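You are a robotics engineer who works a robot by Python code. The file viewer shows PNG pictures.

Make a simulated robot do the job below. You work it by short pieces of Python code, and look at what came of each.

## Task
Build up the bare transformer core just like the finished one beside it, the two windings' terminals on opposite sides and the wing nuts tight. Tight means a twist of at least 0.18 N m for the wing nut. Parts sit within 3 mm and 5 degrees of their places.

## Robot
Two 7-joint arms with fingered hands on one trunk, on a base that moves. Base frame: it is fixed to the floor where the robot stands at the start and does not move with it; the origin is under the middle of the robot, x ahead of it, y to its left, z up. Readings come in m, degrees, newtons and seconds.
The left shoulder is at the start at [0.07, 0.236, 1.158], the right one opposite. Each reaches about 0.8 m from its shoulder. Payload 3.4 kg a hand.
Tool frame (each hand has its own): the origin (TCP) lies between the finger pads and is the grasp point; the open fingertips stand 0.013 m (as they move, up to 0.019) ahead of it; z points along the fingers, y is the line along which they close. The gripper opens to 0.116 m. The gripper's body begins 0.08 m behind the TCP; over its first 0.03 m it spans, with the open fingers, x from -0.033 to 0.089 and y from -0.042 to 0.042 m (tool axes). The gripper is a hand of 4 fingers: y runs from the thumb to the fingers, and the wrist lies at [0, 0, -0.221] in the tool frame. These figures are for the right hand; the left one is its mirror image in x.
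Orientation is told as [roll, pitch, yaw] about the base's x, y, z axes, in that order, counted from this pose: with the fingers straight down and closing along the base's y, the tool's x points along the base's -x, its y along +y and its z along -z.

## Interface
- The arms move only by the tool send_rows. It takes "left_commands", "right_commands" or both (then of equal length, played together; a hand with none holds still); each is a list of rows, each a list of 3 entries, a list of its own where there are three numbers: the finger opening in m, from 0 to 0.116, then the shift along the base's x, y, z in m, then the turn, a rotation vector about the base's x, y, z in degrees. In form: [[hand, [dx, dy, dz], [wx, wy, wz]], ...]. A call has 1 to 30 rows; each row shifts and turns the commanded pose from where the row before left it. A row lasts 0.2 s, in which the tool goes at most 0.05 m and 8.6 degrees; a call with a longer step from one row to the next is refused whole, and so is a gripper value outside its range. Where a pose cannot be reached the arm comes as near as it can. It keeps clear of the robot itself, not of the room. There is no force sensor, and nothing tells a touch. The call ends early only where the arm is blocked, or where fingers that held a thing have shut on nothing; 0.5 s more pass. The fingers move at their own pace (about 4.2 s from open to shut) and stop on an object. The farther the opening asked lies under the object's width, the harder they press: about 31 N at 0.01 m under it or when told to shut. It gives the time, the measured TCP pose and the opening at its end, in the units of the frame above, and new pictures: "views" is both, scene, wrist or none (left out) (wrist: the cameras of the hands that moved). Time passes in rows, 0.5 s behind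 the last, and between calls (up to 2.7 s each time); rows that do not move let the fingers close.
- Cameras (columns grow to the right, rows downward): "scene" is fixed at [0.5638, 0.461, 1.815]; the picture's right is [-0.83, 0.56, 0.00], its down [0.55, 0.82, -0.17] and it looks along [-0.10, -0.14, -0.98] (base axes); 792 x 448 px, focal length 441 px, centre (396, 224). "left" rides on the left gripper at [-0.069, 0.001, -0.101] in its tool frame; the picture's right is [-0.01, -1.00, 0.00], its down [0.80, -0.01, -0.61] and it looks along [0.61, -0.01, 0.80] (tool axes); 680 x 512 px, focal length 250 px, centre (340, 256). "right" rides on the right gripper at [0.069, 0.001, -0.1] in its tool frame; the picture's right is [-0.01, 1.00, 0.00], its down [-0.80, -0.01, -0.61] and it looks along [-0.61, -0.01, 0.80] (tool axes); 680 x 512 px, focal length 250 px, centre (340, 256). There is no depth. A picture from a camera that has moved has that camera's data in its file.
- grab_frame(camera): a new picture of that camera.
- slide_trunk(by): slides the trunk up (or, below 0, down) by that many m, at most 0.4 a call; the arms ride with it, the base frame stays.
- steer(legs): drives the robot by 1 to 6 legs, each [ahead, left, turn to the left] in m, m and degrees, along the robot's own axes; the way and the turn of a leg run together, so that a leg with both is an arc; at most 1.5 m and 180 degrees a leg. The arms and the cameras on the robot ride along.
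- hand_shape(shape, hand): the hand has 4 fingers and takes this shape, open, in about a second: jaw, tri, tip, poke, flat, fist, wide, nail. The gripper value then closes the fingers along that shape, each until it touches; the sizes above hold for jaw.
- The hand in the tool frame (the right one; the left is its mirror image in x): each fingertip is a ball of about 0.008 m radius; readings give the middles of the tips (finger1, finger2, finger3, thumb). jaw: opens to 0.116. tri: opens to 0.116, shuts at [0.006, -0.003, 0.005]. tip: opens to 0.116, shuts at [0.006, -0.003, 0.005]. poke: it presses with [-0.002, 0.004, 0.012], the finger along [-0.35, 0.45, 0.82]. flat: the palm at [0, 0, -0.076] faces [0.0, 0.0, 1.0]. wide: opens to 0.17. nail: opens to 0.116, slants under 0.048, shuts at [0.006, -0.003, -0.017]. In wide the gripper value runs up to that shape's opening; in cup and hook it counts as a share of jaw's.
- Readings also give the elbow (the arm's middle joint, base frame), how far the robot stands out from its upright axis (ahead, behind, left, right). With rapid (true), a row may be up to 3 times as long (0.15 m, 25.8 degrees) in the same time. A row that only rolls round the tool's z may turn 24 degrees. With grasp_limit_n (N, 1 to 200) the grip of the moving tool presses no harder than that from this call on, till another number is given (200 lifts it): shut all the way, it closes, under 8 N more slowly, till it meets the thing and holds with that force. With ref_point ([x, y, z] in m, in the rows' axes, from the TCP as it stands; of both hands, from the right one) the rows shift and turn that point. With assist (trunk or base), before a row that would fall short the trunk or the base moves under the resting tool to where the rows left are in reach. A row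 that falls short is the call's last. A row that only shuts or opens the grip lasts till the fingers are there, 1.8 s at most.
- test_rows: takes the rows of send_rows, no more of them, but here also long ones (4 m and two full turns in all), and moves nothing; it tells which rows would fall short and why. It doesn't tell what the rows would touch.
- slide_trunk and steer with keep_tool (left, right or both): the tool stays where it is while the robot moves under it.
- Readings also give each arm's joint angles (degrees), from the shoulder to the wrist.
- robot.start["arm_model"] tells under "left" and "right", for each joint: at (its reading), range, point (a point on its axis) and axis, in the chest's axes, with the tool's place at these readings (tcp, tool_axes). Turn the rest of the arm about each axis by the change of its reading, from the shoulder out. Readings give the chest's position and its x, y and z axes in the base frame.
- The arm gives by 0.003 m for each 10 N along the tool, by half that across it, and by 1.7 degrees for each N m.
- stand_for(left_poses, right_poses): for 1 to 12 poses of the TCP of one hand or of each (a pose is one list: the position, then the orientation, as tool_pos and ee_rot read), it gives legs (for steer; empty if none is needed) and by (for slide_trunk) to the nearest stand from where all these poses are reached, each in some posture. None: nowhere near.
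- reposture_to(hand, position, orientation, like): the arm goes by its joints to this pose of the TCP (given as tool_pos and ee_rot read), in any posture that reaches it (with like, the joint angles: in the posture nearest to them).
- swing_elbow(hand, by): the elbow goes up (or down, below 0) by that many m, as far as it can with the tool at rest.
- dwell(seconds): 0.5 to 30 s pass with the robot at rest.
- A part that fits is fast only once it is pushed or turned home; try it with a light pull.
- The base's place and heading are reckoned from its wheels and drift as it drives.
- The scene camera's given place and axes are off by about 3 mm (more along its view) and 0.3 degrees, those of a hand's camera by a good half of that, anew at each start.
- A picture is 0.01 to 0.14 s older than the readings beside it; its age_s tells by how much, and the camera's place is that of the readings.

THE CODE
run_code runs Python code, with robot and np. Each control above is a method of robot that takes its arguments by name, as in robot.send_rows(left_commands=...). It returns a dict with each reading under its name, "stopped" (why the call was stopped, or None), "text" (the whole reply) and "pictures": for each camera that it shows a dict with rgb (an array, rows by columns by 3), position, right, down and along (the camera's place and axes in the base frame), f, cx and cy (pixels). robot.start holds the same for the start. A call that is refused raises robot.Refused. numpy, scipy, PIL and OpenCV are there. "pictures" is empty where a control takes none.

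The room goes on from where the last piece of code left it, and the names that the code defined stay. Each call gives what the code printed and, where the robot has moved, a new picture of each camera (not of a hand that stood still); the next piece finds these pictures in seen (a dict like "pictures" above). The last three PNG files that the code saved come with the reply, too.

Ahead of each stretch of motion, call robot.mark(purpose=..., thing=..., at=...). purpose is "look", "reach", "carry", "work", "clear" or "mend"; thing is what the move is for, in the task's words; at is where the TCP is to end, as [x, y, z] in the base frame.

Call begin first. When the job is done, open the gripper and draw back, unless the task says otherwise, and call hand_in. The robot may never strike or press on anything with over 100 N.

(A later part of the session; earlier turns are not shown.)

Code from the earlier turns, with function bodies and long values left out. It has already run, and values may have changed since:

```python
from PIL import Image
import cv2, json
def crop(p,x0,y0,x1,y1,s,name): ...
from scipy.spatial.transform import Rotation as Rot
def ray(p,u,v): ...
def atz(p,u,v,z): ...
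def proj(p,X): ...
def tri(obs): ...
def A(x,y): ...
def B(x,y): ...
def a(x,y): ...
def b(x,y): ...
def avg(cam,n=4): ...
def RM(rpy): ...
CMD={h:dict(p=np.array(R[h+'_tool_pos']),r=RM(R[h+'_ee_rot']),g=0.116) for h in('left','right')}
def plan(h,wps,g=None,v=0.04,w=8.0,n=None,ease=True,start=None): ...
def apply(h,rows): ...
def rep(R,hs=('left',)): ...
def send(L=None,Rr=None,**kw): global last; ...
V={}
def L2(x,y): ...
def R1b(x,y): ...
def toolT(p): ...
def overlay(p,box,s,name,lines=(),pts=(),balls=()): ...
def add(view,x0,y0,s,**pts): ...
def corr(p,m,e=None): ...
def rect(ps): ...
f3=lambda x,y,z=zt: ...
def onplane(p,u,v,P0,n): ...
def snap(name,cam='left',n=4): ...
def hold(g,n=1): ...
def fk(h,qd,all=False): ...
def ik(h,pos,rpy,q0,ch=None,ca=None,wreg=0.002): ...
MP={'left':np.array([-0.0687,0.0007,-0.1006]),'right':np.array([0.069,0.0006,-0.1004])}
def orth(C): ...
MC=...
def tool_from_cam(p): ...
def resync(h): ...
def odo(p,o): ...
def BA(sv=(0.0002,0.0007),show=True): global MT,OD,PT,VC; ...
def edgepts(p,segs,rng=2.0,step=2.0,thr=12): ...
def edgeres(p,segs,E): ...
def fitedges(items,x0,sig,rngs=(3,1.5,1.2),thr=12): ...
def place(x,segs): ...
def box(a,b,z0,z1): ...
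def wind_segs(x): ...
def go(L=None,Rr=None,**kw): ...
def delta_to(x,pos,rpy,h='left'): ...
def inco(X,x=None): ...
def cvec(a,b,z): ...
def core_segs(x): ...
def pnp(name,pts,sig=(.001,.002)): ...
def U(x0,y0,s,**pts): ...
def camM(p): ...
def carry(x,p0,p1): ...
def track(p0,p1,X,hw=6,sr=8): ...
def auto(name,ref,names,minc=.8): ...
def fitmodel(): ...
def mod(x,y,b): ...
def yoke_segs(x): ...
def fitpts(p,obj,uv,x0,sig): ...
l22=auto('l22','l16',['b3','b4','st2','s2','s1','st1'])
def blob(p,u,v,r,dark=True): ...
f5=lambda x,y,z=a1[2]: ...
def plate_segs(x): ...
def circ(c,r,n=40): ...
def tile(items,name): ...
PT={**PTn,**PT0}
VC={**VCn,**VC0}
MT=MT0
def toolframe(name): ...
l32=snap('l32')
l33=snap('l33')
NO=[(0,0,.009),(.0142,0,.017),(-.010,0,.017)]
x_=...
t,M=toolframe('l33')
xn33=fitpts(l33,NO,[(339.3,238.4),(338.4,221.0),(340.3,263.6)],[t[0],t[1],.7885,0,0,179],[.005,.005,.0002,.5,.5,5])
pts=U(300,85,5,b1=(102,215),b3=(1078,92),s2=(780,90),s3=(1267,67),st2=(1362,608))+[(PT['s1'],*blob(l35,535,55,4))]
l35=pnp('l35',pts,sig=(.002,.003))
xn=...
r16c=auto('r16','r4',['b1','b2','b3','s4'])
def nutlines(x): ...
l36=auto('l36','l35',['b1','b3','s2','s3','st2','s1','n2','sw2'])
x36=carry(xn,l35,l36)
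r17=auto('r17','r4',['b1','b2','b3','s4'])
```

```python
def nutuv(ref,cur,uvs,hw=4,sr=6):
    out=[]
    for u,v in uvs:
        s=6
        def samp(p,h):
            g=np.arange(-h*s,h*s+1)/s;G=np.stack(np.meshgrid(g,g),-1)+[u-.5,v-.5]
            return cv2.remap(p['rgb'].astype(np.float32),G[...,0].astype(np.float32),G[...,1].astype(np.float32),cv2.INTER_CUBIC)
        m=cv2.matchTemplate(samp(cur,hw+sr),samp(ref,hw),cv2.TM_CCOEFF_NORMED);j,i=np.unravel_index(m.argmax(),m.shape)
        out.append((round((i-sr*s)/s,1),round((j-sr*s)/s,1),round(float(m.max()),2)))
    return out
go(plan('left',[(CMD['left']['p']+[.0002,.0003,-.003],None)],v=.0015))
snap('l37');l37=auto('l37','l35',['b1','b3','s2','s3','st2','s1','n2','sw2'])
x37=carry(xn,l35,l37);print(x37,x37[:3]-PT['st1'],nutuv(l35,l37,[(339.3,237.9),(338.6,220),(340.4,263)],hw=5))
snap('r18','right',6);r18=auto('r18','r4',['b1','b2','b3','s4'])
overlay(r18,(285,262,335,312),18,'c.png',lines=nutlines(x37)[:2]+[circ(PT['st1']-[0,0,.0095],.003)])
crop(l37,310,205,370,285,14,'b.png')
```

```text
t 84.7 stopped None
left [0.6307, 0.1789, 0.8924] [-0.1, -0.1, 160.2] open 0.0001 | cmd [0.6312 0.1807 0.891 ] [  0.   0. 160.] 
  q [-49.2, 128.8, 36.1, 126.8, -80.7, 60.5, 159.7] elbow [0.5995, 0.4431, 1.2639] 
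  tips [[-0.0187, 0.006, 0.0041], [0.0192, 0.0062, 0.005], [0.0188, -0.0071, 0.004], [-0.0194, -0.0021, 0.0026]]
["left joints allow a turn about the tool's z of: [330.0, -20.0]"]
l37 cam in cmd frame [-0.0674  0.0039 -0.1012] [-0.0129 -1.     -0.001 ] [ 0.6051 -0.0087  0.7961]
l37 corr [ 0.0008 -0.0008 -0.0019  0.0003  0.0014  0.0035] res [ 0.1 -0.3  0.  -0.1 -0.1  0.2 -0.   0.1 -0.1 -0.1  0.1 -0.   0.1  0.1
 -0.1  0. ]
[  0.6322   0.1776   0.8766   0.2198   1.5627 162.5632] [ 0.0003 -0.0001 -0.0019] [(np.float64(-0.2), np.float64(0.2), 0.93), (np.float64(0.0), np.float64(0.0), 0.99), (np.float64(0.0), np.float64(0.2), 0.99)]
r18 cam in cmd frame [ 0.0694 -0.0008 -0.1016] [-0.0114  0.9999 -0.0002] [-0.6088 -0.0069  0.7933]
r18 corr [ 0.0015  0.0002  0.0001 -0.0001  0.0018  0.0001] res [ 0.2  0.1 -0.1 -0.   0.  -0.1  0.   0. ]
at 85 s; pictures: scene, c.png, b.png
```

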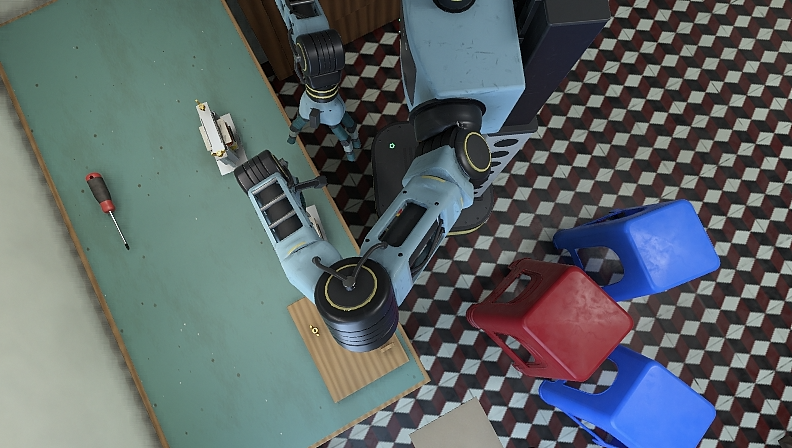

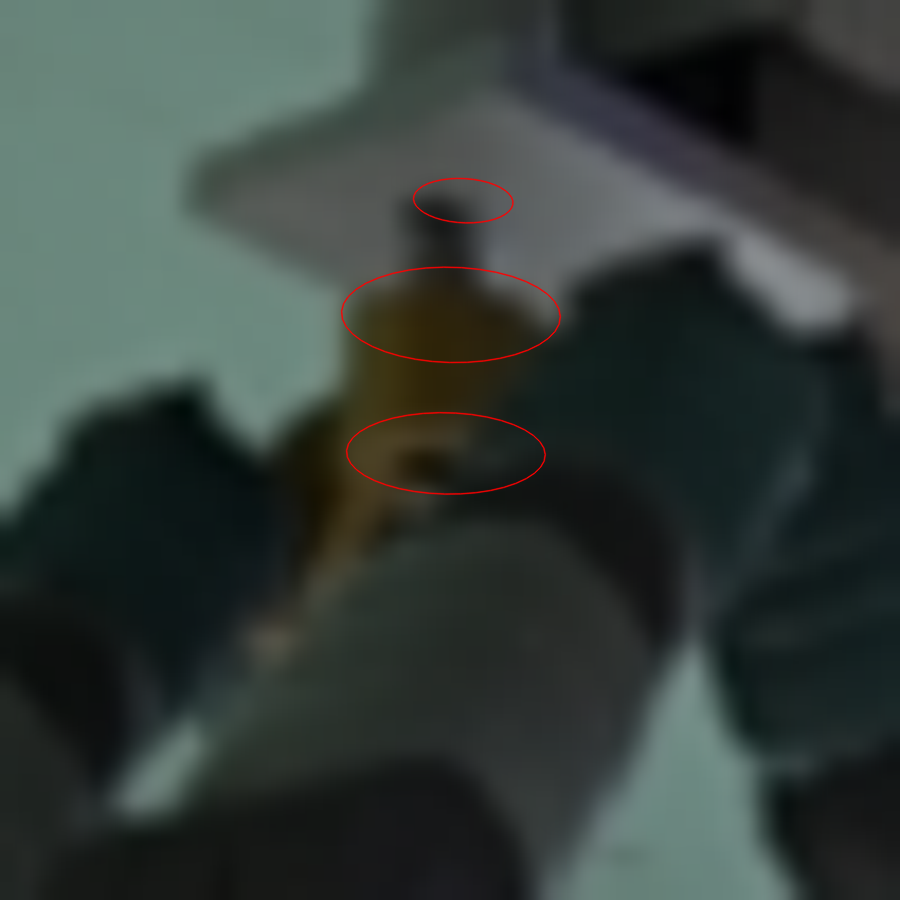

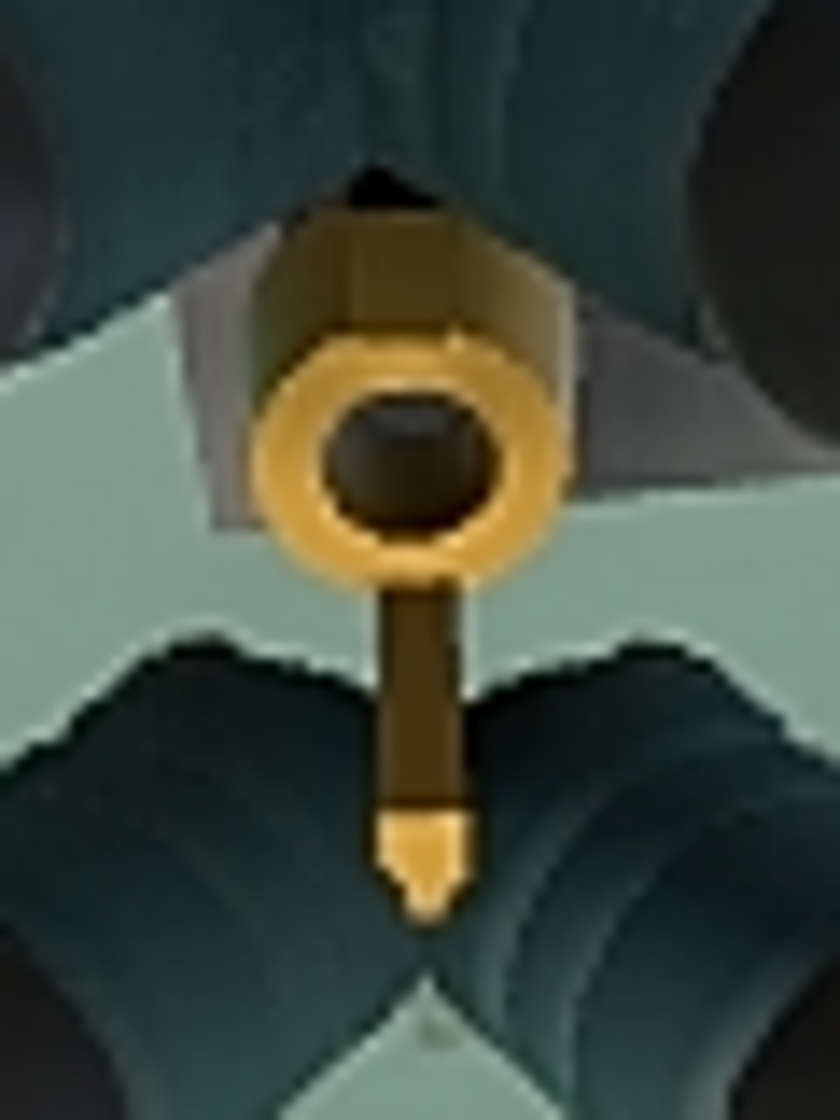

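```python
go(plan('left',[(CMD['left']['p']+[-.0001,0,-.002],None)],v=.001))
snap('l38');l38=auto('l38','l35',['b1','b3','s2','s3','st2','s1','n2','sw2'])
x38=carry(xn,l35,l38);print(x38,x38[:3]-PT['st1'],nutuv(l35,l38,[(339.3,237.9),(338.6,220),(340.4,263)],hw=5))
snap('r19','right',6);r19=auto('r19','r4',['b1','b2','b3','s4'])
overlay(r19,(285,262,335,312),18,'c.png',lines=nutlines(x38)[:2]+[circ(PT['st1']-[0,0,.0095],.003)])
crop(l38,310,205,370,285,14,'b.png')
```

```text
t 86.1 stopped None
left [0.6308, 0.1787, 0.8907] [-0.1, -0.2, 160.2] open 0.0001 | cmd [0.6311 0.1807 0.889 ] [  0.   0. 160.] 
  q [-49.5, 128.8, 35.9, 126.6, -80.9, 60.2, 159.6] elbow [0.5984, 0.444, 1.2621] 
  tips [[-0.0189, 0.0077, 0.0043], [0.0192, 0.0062, 0.005], [0.0188, -0.0071, 0.004], [-0.0197, -0.0009, 0.0024]]
["left joints allow a turn about the tool's z of: [330.0, -20.0]"]
l38 cam in cmd frame [-0.0672  0.0021 -0.1018] [-0.0134 -0.9998 -0.0014] [ 0.604  -0.0092  0.797 ]
l38 corr [-0.0005 -0.0013 -0.001   0.0005  0.0003  0.0031] res [ 0.1 -0.2 -0.  -0.1  0.  -0.   0.   0.1 -0.1 -0.1 -0.1  0.   0.1  0.3
 -0.1 -0. ]
[  0.6324   0.178    0.8741   0.2588   1.4647 162.5667] [ 0.0005  0.0003 -0.0044] [(np.float64(-2.0), np.float64(0.7), 0.59), (np.float64(-4.2), np.float64(2.5), 0.72), (np.float64(-0.3), np.float64(0.5), 0.95)]
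r19 cam in cmd frame [ 0.0697 -0.0009 -0.1018] [-0.0114  0.9999 -0.0003] [-0.6091 -0.0068  0.7931]
r19 corr [ 0.0014  0.0002 -0.0001 -0.0002  0.0025 -0.0001] res [-0.1  0.1  0.1 -0.   0.2 -0.   0.   0. ]
at 86 s; pictures: scene, c.png, b.png
```

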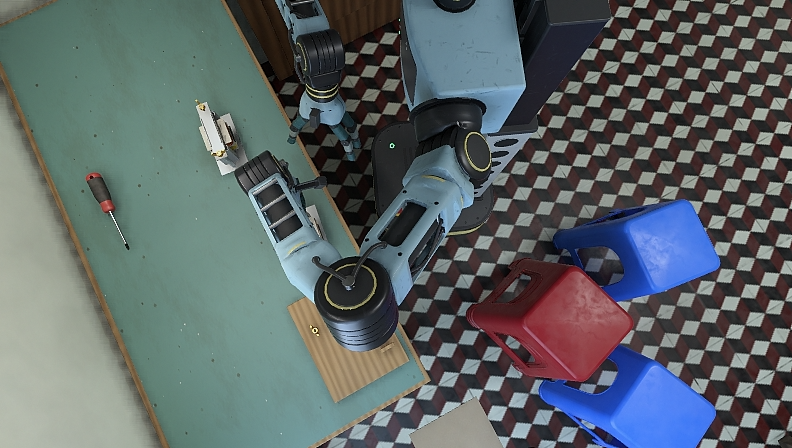

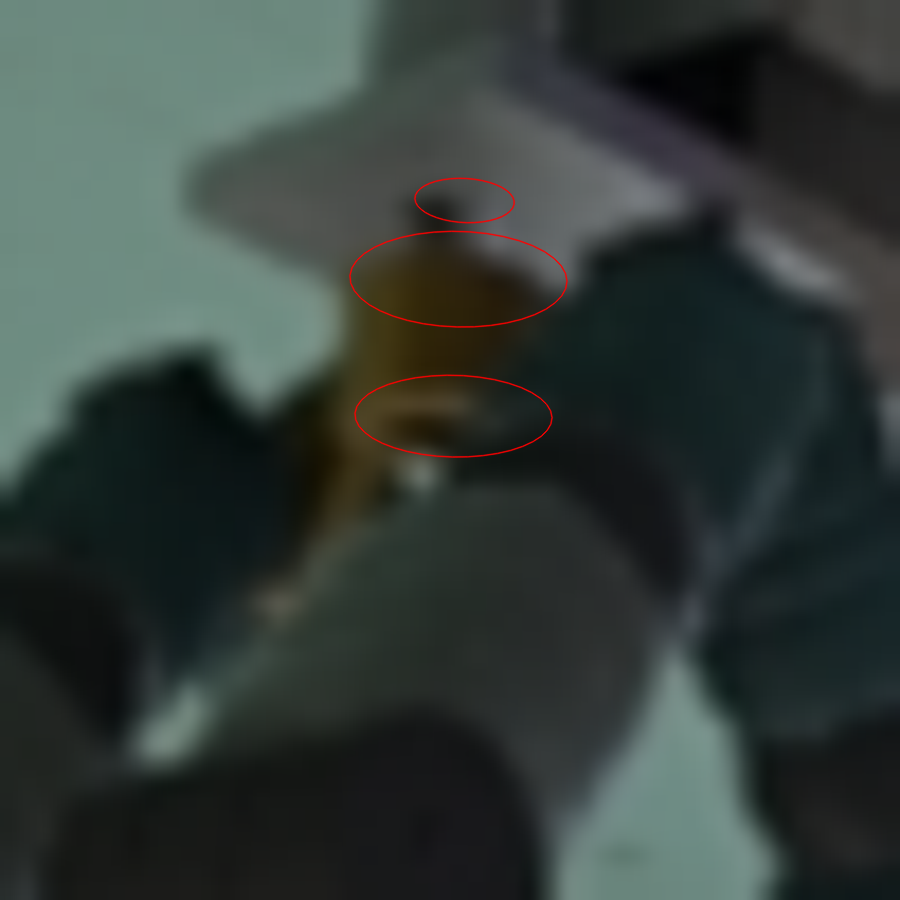

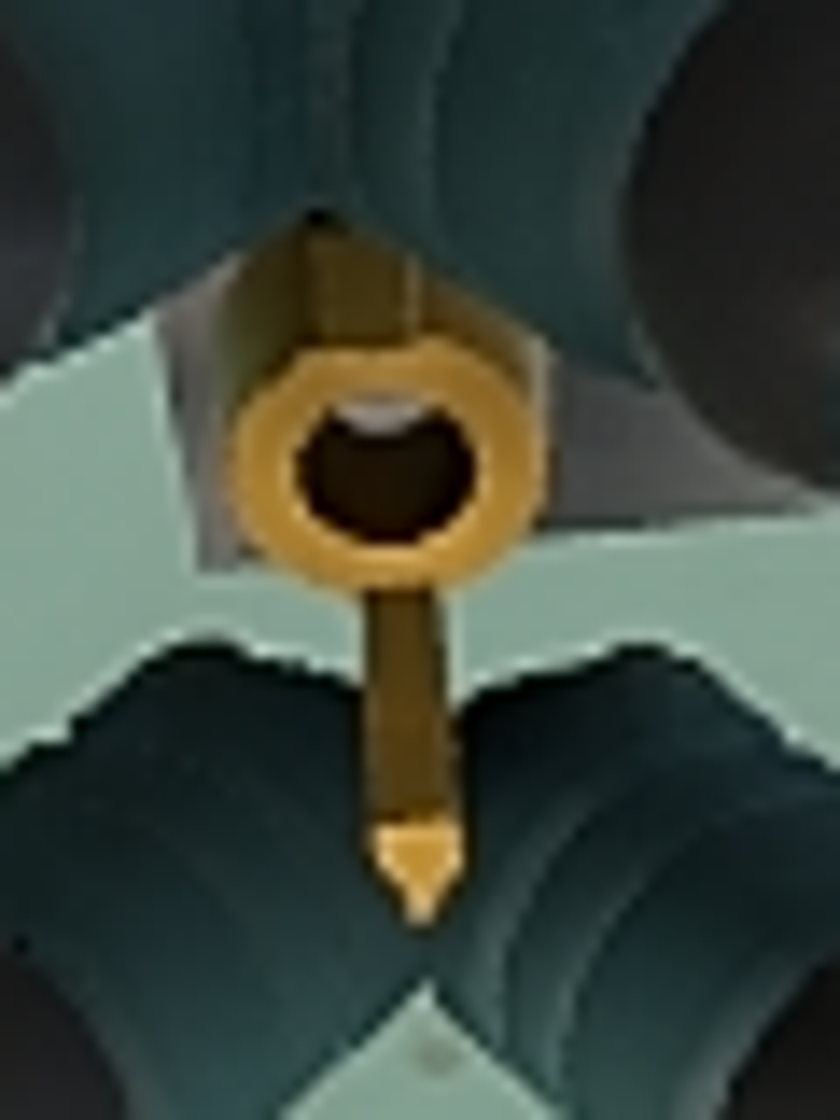

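```python
go(plan('left',[(CMD['left']['p']+[-.0004,-.0006,-.002],None)],v=.0012))
snap('l39');l39=auto('l39','l35',['b1','b3','s2','s3','st2','s1','n2','sw2'])
x39=carry(xn,l35,l39);print(x39,x39[:3]-PT['st1'],nutuv(l38,l39,[(337.5,238.5),(340,263.6)],hw=8))
snap('r20','right',6);r20=auto('r20','r4',['b1','b2','b3','s4'])
overlay(r20,(285,262,335,312),18,'c.png',lines=nutlines(x39)[:2]+[circ(PT['st1']-[0,0,.0095],.003)])
crop(l39,310,205,370,285,14,'b.png')
```

```text
t 86.8 stopped None
left [0.6303, 0.179, 0.8901] [-0.1, -0.2, 160.2] open 0.0001 | cmd [0.6307 0.1801 0.887 ] [  0.   0. 160.] 
  q [-49.7, 129.1, 35.9, 126.5, -81.1, 59.9, 159.8] elbow [0.5985, 0.4432, 1.2581] 
  tips [[-0.0195, 0.0079, 0.0053], [0.0192, 0.0062, 0.005], [0.0188, -0.0071, 0.004], [-0.0188, -0.0003, 0.0018]]
["left joints allow a turn about the tool's z of: [330.0, -20.0]"]
l39 cam in cmd frame [-0.0667  0.0014 -0.1018] [-0.0142 -1.     -0.0028] [ 0.6043 -0.0106  0.7968]
l39 corr [-0.0007 -0.0016 -0.0016  0.0002 -0.0004  0.0036] res [ 0.1 -0.5  0.   0.1 -0.2  0.3  0.   0.   0.  -0.1 -0.1 -0.   0.1  0.2
 -0.  -0. ]
[  0.6322   0.1779   0.8725   0.2002   1.506  162.5648] [ 0.0003  0.0002 -0.006 ] [(np.float64(-0.2), np.float64(0.2), 0.85), (np.float64(0.0), np.float64(0.0), 0.98)]
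r20 cam in cmd frame [ 0.0694 -0.0007 -0.1017] [-0.0112  0.9999 -0.0002] [-0.6089 -0.0068  0.7933]
r20 corr [ 0.0014  0.0003  0.0001 -0.0001  0.0025  0.0002] res [-0.1  0.2  0.1 -0.1  0.2 -0.  -0.  -0. ]
at 87 s; pictures: scene, c.png, b.png
```

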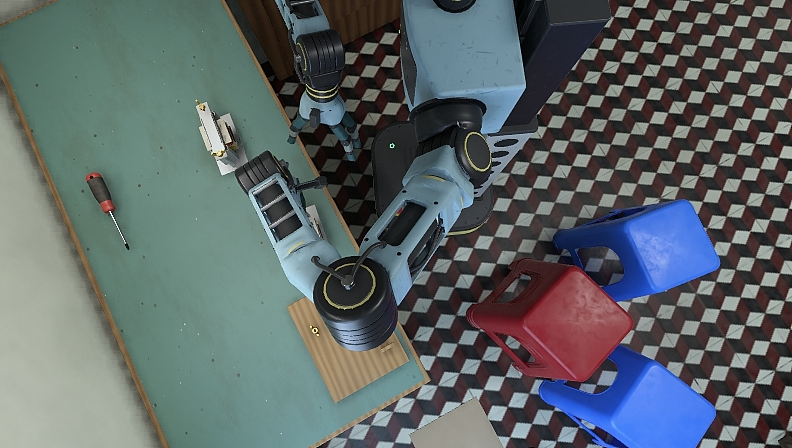

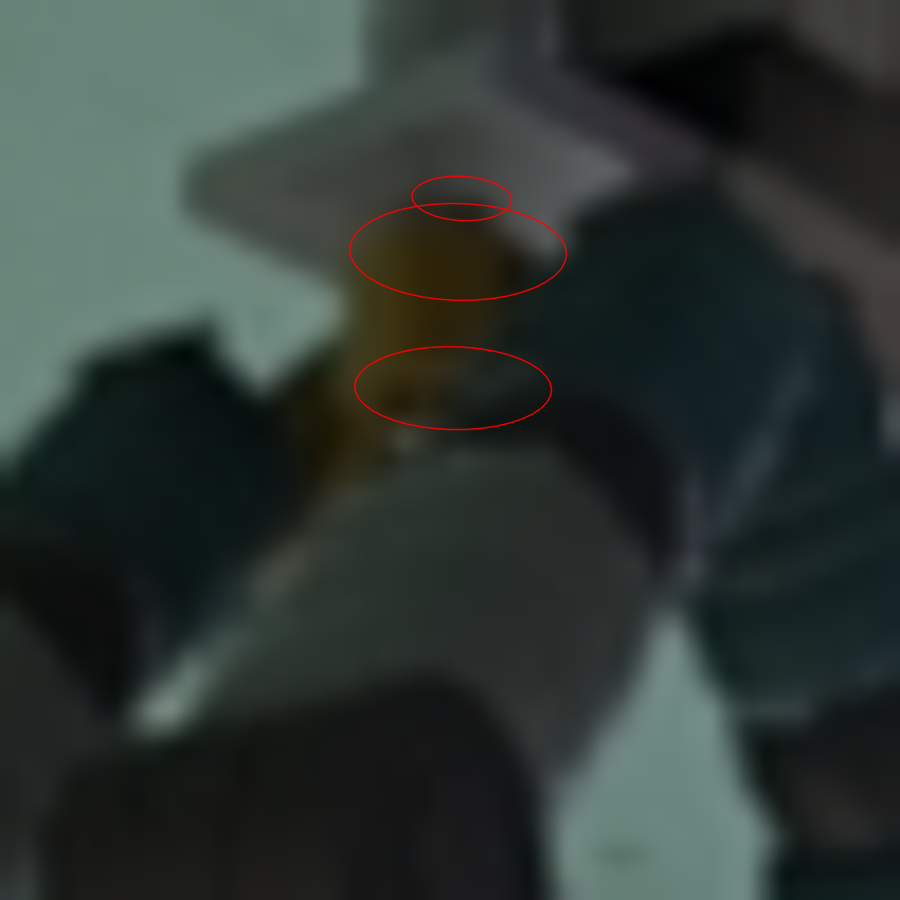

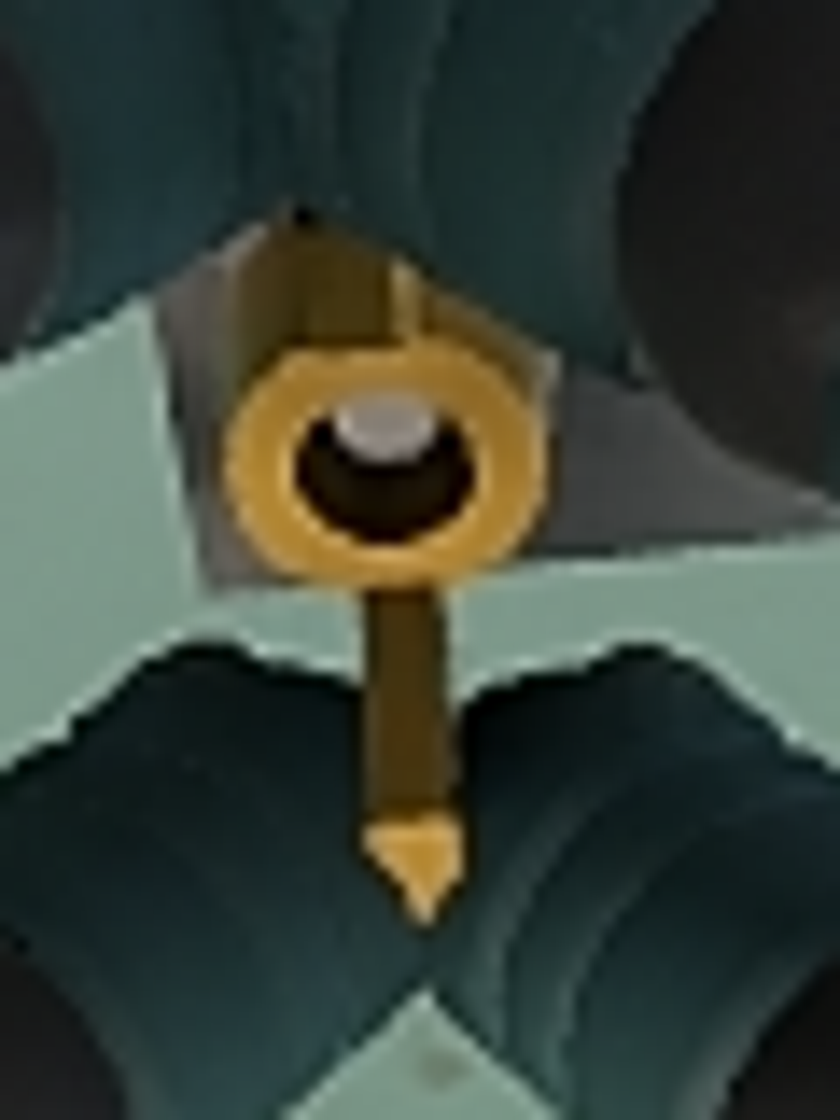

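```python
go(plan('left',[(CMD['left']['p']+[-.0002,-.0003,-.002],None)],v=.0012))
snap('l40');l40=auto('l40','l35',['b1','b3','s2','s3','st2','s1','n2','sw2'])
x40=carry(xn,l35,l40);print(x40,x40[:3]-PT['st1'],nutuv(l38,l40,[(337.5,238.5),(340,263.6)],hw=8))
snap('r21','right',6);r21=auto('r21','r4',['b1','b2','b3','s4'])
overlay(r21,(285,262,335,312),18,'c.png',lines=nutlines(x40)[:2]+[circ(PT['st1']-[0,0,.0095],.003)])
crop(l40,310,205,370,285,14,'b.png')
```

```text
t 87.4 stopped None
left [0.6303, 0.1794, 0.8877] [-0.1, 0.0, 160.2] open 0.0001 | cmd [0.6305 0.1798 0.885 ] [  0.   0. 160.] 
  q [-49.8, 129.2, 35.8, 126.6, -81.3, 59.7, 160.0] elbow [0.5982, 0.4413, 1.2585] 
  tips [[-0.0187, 0.0087, 0.0041], [0.0192, 0.0062, 0.005], [0.0188, -0.0071, 0.004], [-0.0188, -0.0003, 0.0018]]
["left joints allow a turn about the tool's z of: [330.0, -20.0]"]
l40 cam in cmd frame [-0.0663  0.0017 -0.1029] [-0.0117 -0.9999 -0.0011] [ 0.6078 -0.008   0.7941]
l40 corr [-0.0001 -0.0018 -0.0021  0.0025  0.0017  0.0028] res [ 0.  -0.3  0.1 -0.  -0.1  0.   0.   0.  -0.   0.1 -0.1 -0.   0.1  0.2
  0.1 -0.1]
[  0.6323   0.1777   0.872    0.2283   1.6225 162.5374] [ 0.0004  0.     -0.0066] [(np.float64(0.0), np.float64(0.3), 0.85), (np.float64(0.2), np.float64(0.5), 0.94)]
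r21 cam in cmd frame [ 0.0694 -0.0006 -0.1018] [-0.0111  0.9999  0.    ] [-0.6089 -0.0069  0.7933]
r21 corr [ 0.0014  0.0003  0.     -0.0002  0.0025  0.0001] res [-0.1  0.1  0.1 -0.1  0.2 -0.  -0.  -0. ]
at 87 s; pictures: scene, c.png, b.png
```

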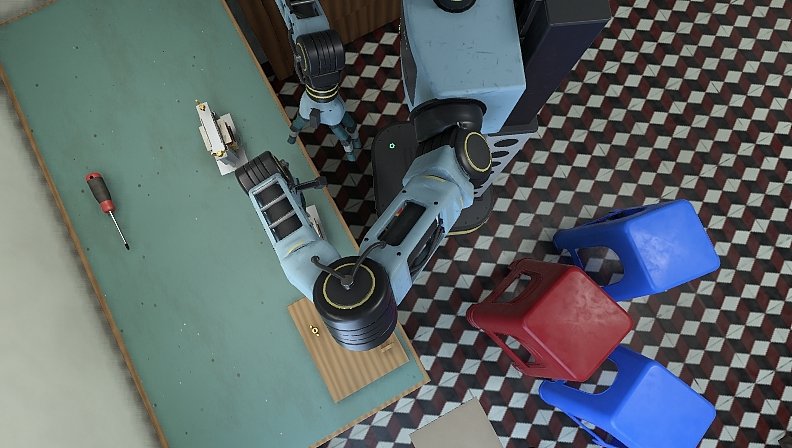

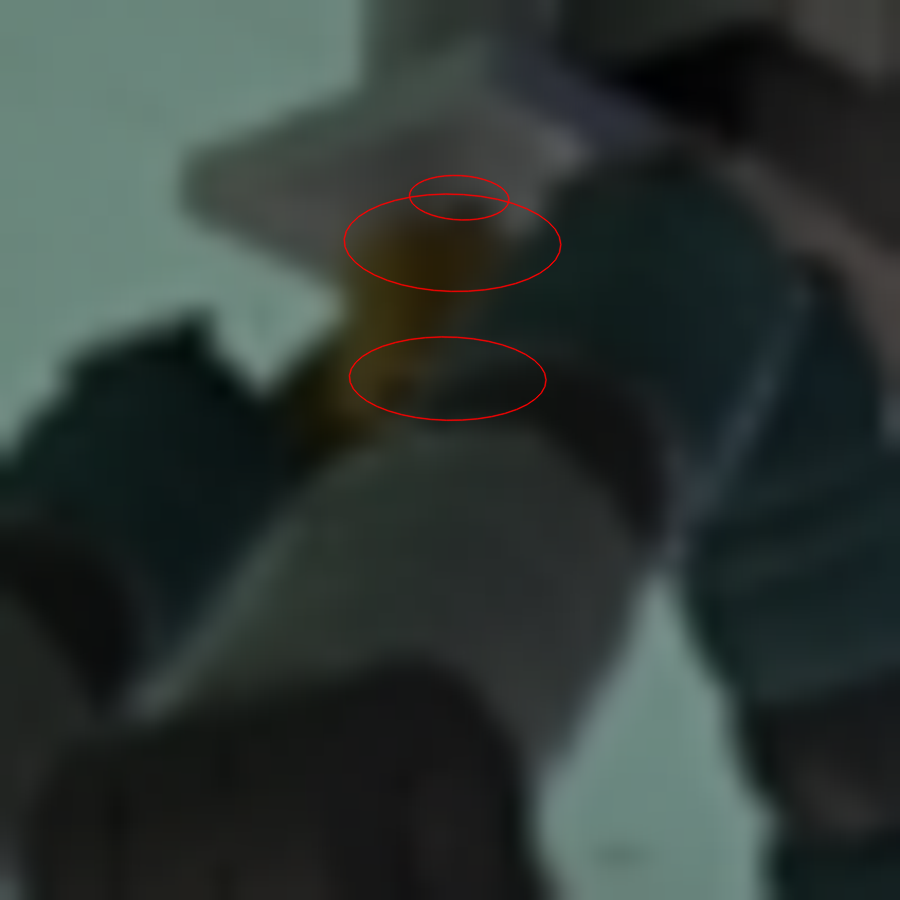

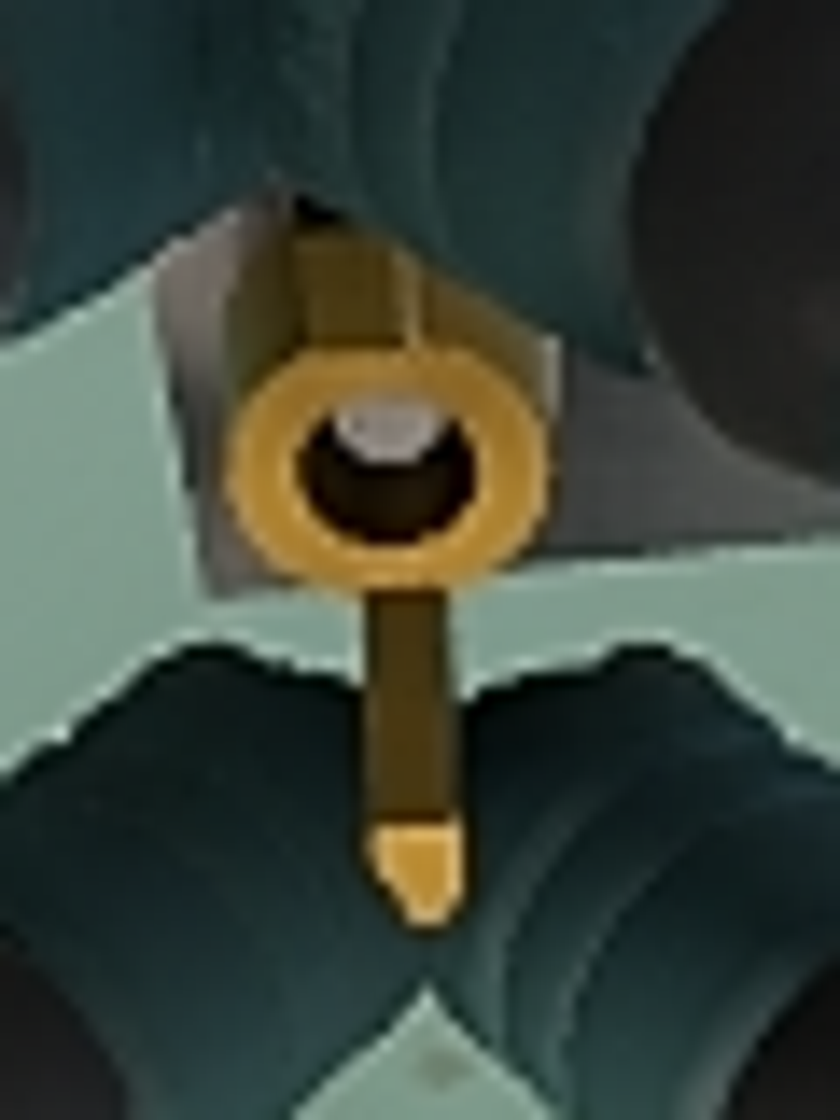

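```python
def nutfit(name,p,uv,z,yaw):
    x=fitpts(p,NO,uv,[*PT['st1'][:2],z,0,0,yaw],[.003,.003,.0003,1,1,10]);return x
def truetool(p):
    """tool pose from a corrected view"""
    raw=corr(p,np.zeros(6));C=camM(raw)@Rot.from_rotvec(MT['left'][3:]).as_matrix().T;pos=raw['position']-C@MT['left'][:3];M=C@MC['left'].T
    return pos-M@MP['left'],M
t,M=truetool(l40);e_=M.T@(PT['st1']-t);print('stud top in tool',e_)
robot.mark(purpose='work',thing='first wing nut',at=[*PT['st1'][:2],0.886])
sh=M@[e_[0]-.0005,e_[1],0];sh[2]=.0015
go([[0.011,[0,0,0],[0,0,0]],[0.011,sh.tolist(),[0,0,0]]])
snap('l41');l41=auto('l41','l35',['b1','b3','s2','s3','st2','s1','n2','sw2'])
t,M=truetool(l41);print('stud top in tool',M.T@(PT['st1']-t))
crop(l41,290,180,390,290,9,'b.png')
snap('r22','right',6);r22=auto('r22','r4',['b1','b2','b3','s4']);crop(r22,285,262,335,312,18,'c.png')
```

```text
stud top in tool [0.0026 0.0009 0.0091]
t 88.8 stopped None
left [0.6326, 0.1784, 0.8867] [-0.1, -0.1, 160.2] open 0.0106 | cmd [0.6321 0.1783 0.8865] [  0.   0. 160.] 
  q [-50.2, 129.4, 35.8, 126.2, -81.3, 59.5, 159.9] elbow [0.6015, 0.4431, 1.2596] 
  tips [[-0.0193, 0.0143, 0.0037], [0.0187, 0.0141, 0.0036], [0.0186, -0.0136, 0.005], [-0.0189, -0.0127, 0.0041]]
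["left joints allow a turn about the tool's z of: [330.0, -20.0]"]
l41 cam in cmd frame [-0.0678  0.0013 -0.0995] [-0.0134 -0.9998 -0.0004] [ 0.606  -0.0085  0.7955]
l41 corr [ 0.     -0.001  -0.0013  0.0014  0.0013  0.0041] res [ 0.1 -0.3  0.  -0.  -0.   0.   0.   0.1 -0.   0.  -0.1  0.1  0.2  0.1
 -0.1 -0.1]
stud top in tool [0.001  0.0005 0.007 ]
r22 cam in cmd frame [ 0.0685 -0.0003 -0.0998] [-0.0105  1.     -0.0015] [-0.6103 -0.0052  0.7922]
r22 corr [ 0.0006  0.     -0.0006  0.0002  0.0013 -0.    ] res [-0.1  0.1 -0.  -0.2  0.3 -0.  -0.1  0. ]
at 89 s; pictures: scene, left, b.png, c.png
```

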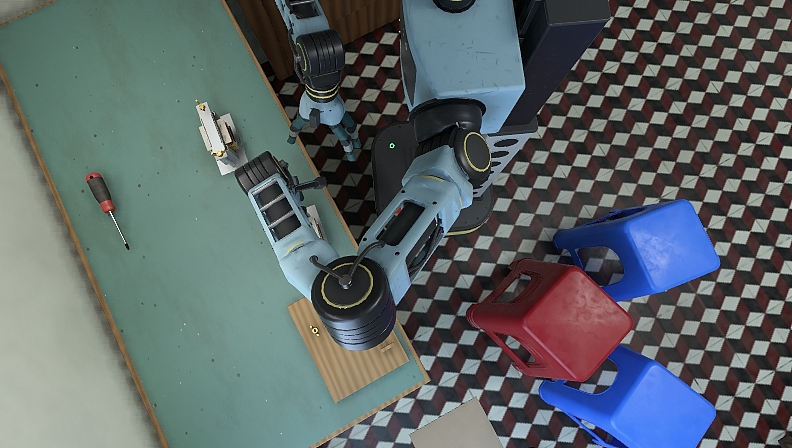

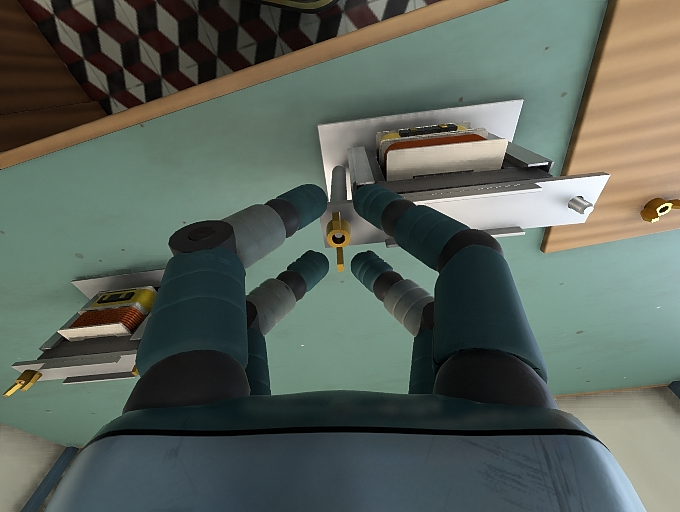

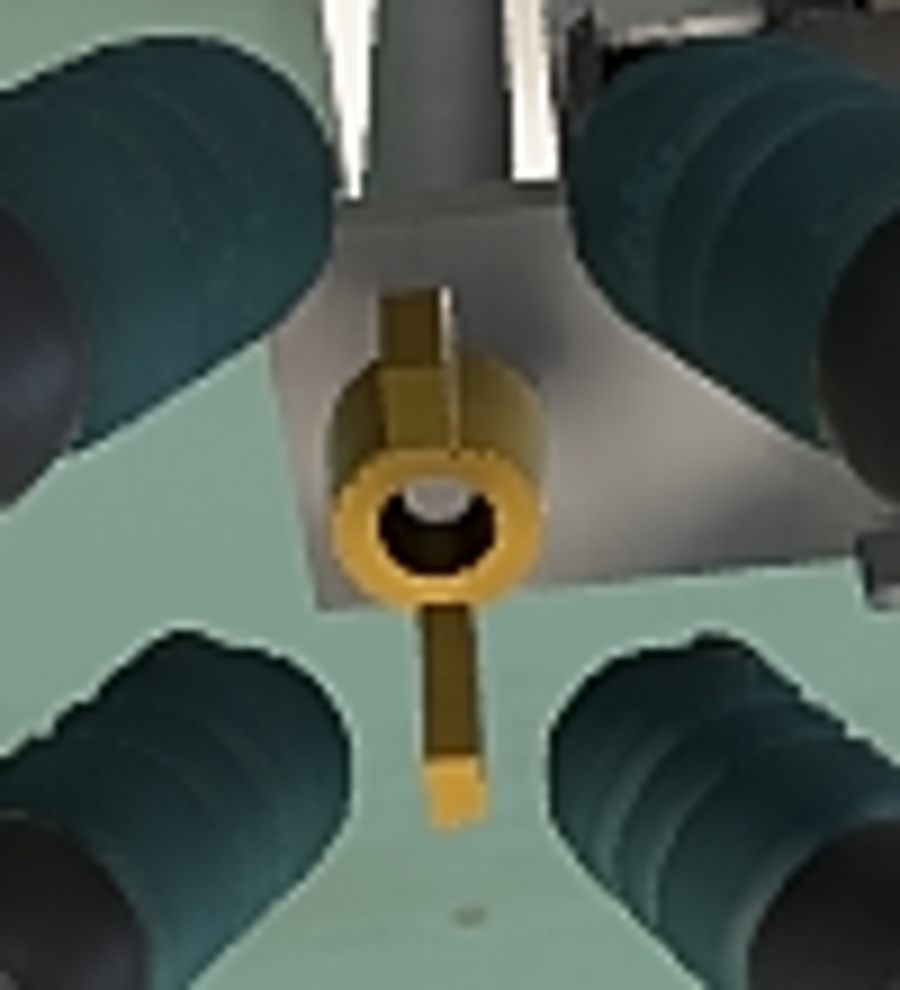

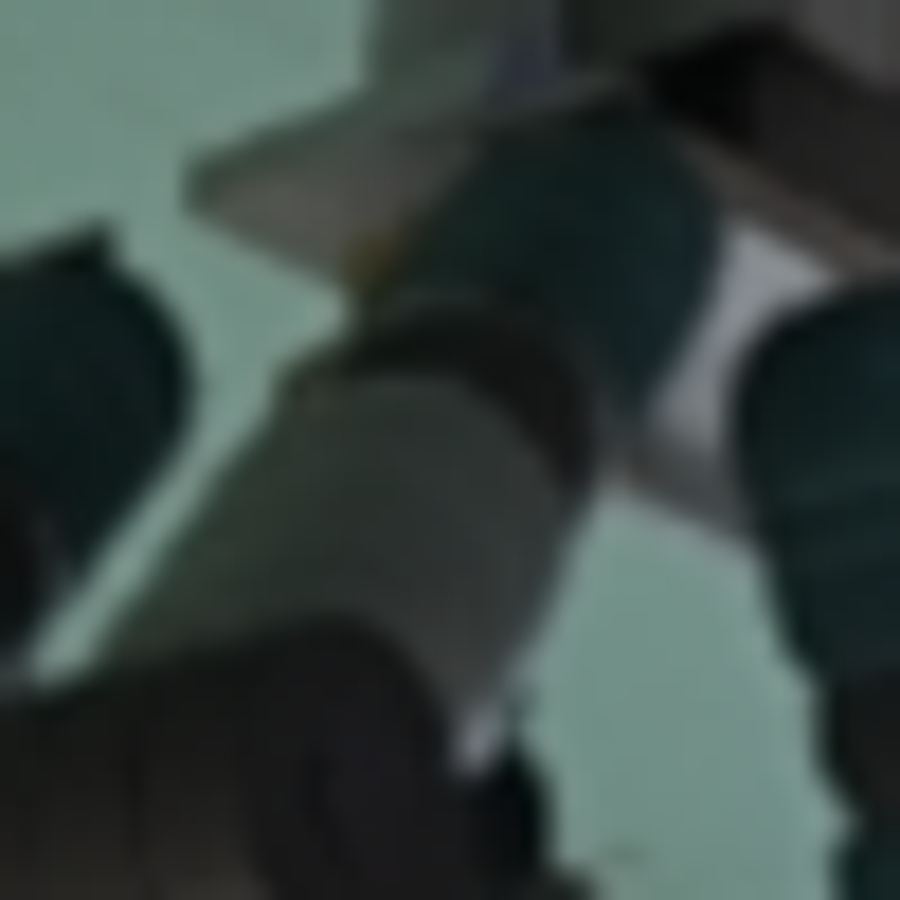

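```python
def roll(deg,g,step=20,dz=0):
    n=max(1,int(np.ceil(abs(deg)/step)));return [[g,[0,0,dz/n],[0,0,deg/n]] for i in range(n)]
sh=M@[.0005,.0006,0];sh[2]=.0015
go([[0.011,sh.tolist(),[0,0,0]]]+hold(0.0,1),grasp_limit_n=20)
l42=snap('l42')
go(roll(-83,0.0,step=12,dz=-.0003))
l43=snap('l43');l43=auto('l43','l29',['b3','b4','s2','st2','s6','sw2'])
t,M=truetool(l43);print('stud top in tool',M.T@(PT['st1']-t))
def side(ps,box,s,name): Image.fromarray(np.hstack([np.array(Image.fromarray(p['rgb']).crop(box).resize(((box[2]-box[0])*s,(box[3]-box[1])*s),Image.BICUBIC)) for p in ps])).save(name)
side([l42,l43],(305,180,375,290),9,'b.png')
snap('r23','right',6);r23=auto('r23','r4',['b1','b2','b3','s4']);crop(r23,285,262,335,312,18,'c.png')
```

```text
t 90.8 stopped None
left [0.6323, 0.1774, 0.8887] [-0.1, -0.1, 160.2] open 0.0001 | cmd [0.6324 0.1775 0.888 ] [  0.   0. 160.] 
  q [-49.9, 129.5, 36.1, 126.3, -80.9, 59.8, 159.9] elbow [0.5994, 0.4408, 1.2638] 
  tips [[-0.0196, 0.008, 0.0036], [0.0198, 0.0031, 0.0021], [0.0188, -0.0065, 0.0055], [-0.019, -0.0016, 0.0024]]
["left joints allow a turn about the tool's z of: [330.0, -20.0]"]
l42 cam in cmd frame [-0.0674  0.002  -0.1008] [-0.0139 -0.9999 -0.0021] [ 0.6054 -0.0102  0.7959]
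t 94.2 stopped None
left [0.6332, 0.1749, 0.8895] [0.2, -0.1, 76.9] open 0.0058 | cmd [0.6324 0.1775 0.8877] [ 0.  0. 77.] 
  q [-50.8, 128.9, 37.2, 126.0, -81.2, 60.5, 76.4] elbow [0.6014, 0.4396, 1.2571] 
  tips [[-0.0194, 0.0049, 0.0018], [0.0185, 0.006, 0.0024], [0.0188, -0.0049, 0.0017], [-0.0186, -0.005, 0.0015]]
["left joints allow a turn about the tool's z of: [250.0, -100.0]"]
l43 cam in cmd frame [-0.0671 -0.0011 -0.1017] [-0.0067 -0.9999  0.0026] [ 0.6051 -0.0021  0.7961]
skip b3 0.0
skip b4 0.0
skip s2 0.72
skip st2 0.0
l43 corr [-0.0008  0.0003  0.0001 -0.0009  0.0007 -0.0009] res [-0.2  0.   0.2 -0. ]
stud top in tool [-0.0017  0.0013  0.0102]
r23 cam in cmd frame [ 0.0686 -0.0001 -0.0998] [-0.0105  1.     -0.0015] [-0.6103 -0.0053  0.7922]
r23 corr [ 0.0005 -0.0001 -0.0005  0.0001  0.0007  0.    ] res [ 0.1  0.  -0.1 -0.1  0.1 -0.  -0.1  0.1]
at 94 s; pictures: scene, left, b.png, c.png
```

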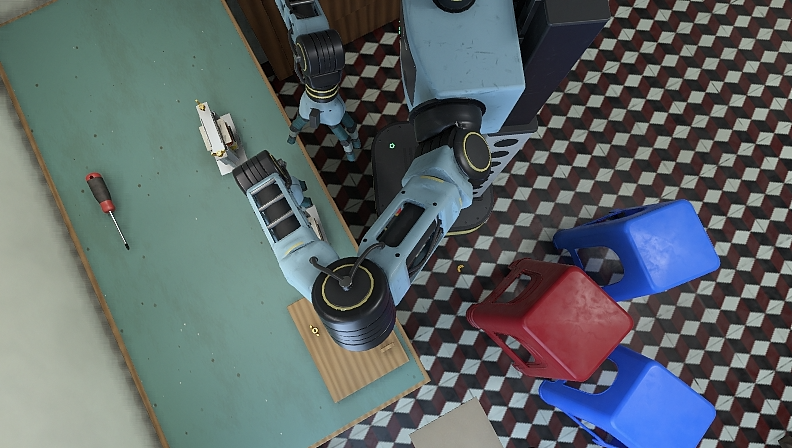

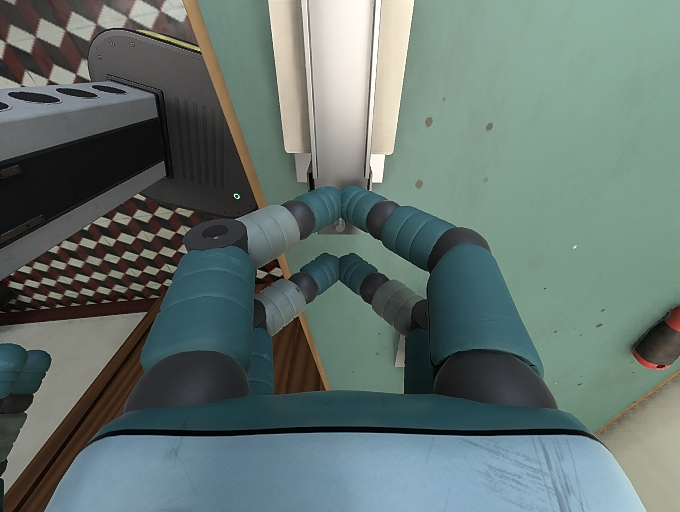

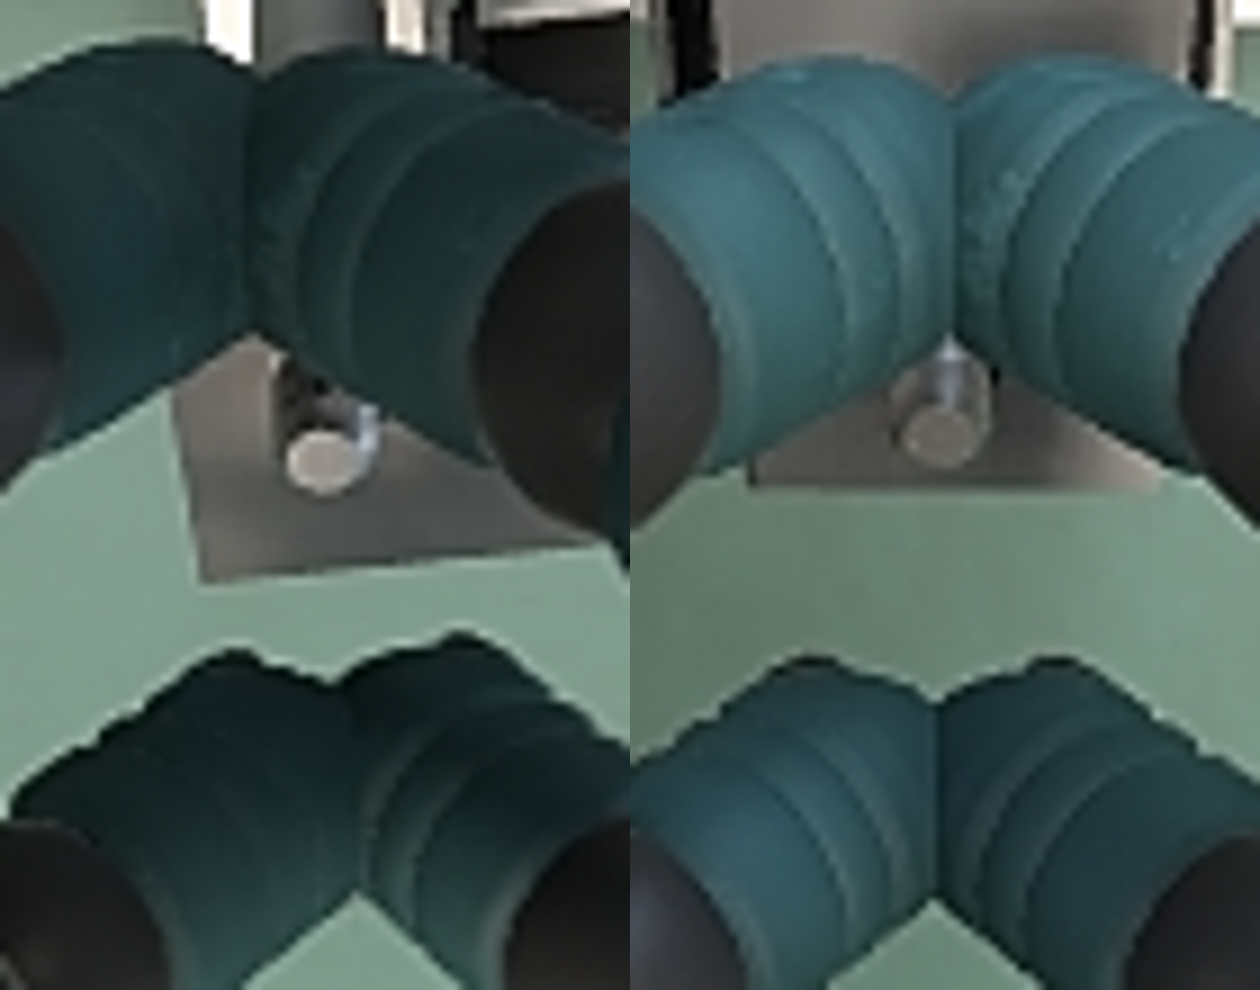

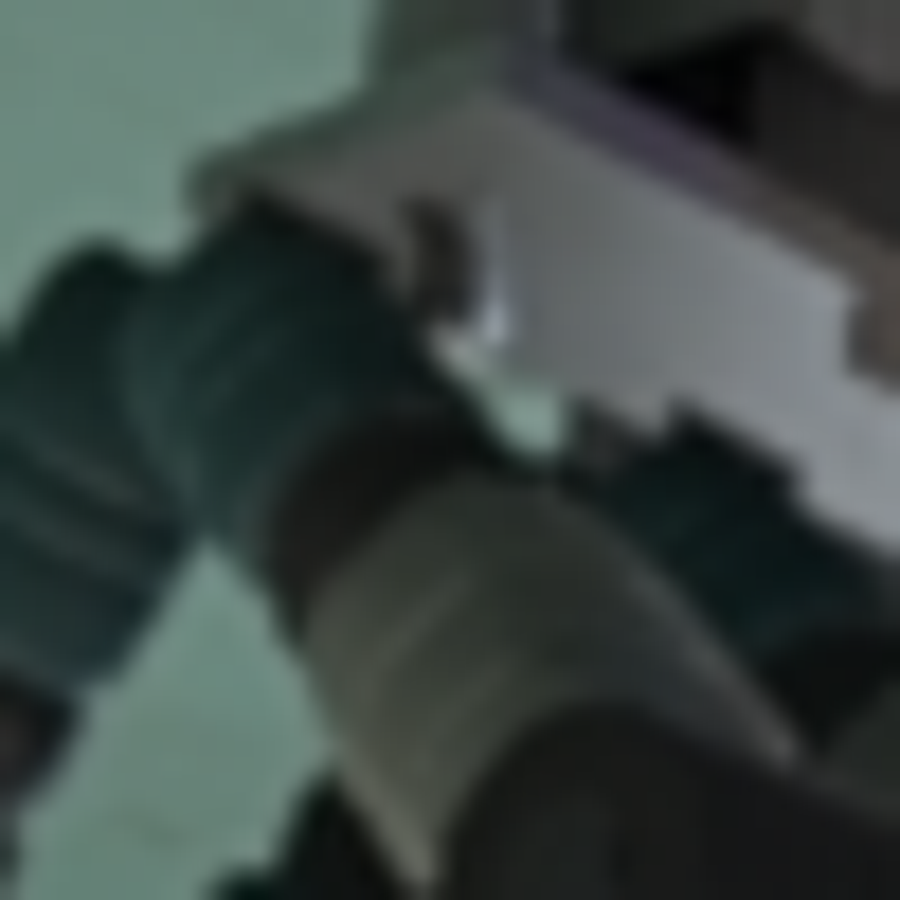

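```python
sc2=avg('scene',8)
crop(sc2,440,248,480,288,24,'a.png')
crop(sc2,350,150,650,400,4,'b.png')
print(atz(sc2,460.5,268.5,.005))
for n,(u,v,z) in dict(st1=(467,315,0),st2=(512,262,0),st3=(570,265,.45),st5=(510,305,.45),st6=(580,380,.45),base=(463,235,.1),base2=(490,215,.1)).items(): print(n,atz(sc2,u,v,z))
Image.fromarray(V['l42']['rgb']).resize((1360,1024)).save('c.png')
```

```text
[0.2704 0.4983 0.005 ]
st1 [0.3563 0.6658 0.    ]
st2 [0.078  0.5951 0.    ]
st3 [0.0551 0.6696 0.45  ]
st5 [0.2817 0.6639 0.45  ]
st6 [0.2398 0.9554 0.45  ]
base [0.2014 0.3946 0.1   ]
base2 [0.0661 0.3891 0.1   ]
at 94 s; pictures: a.png, b.png, c.png
```

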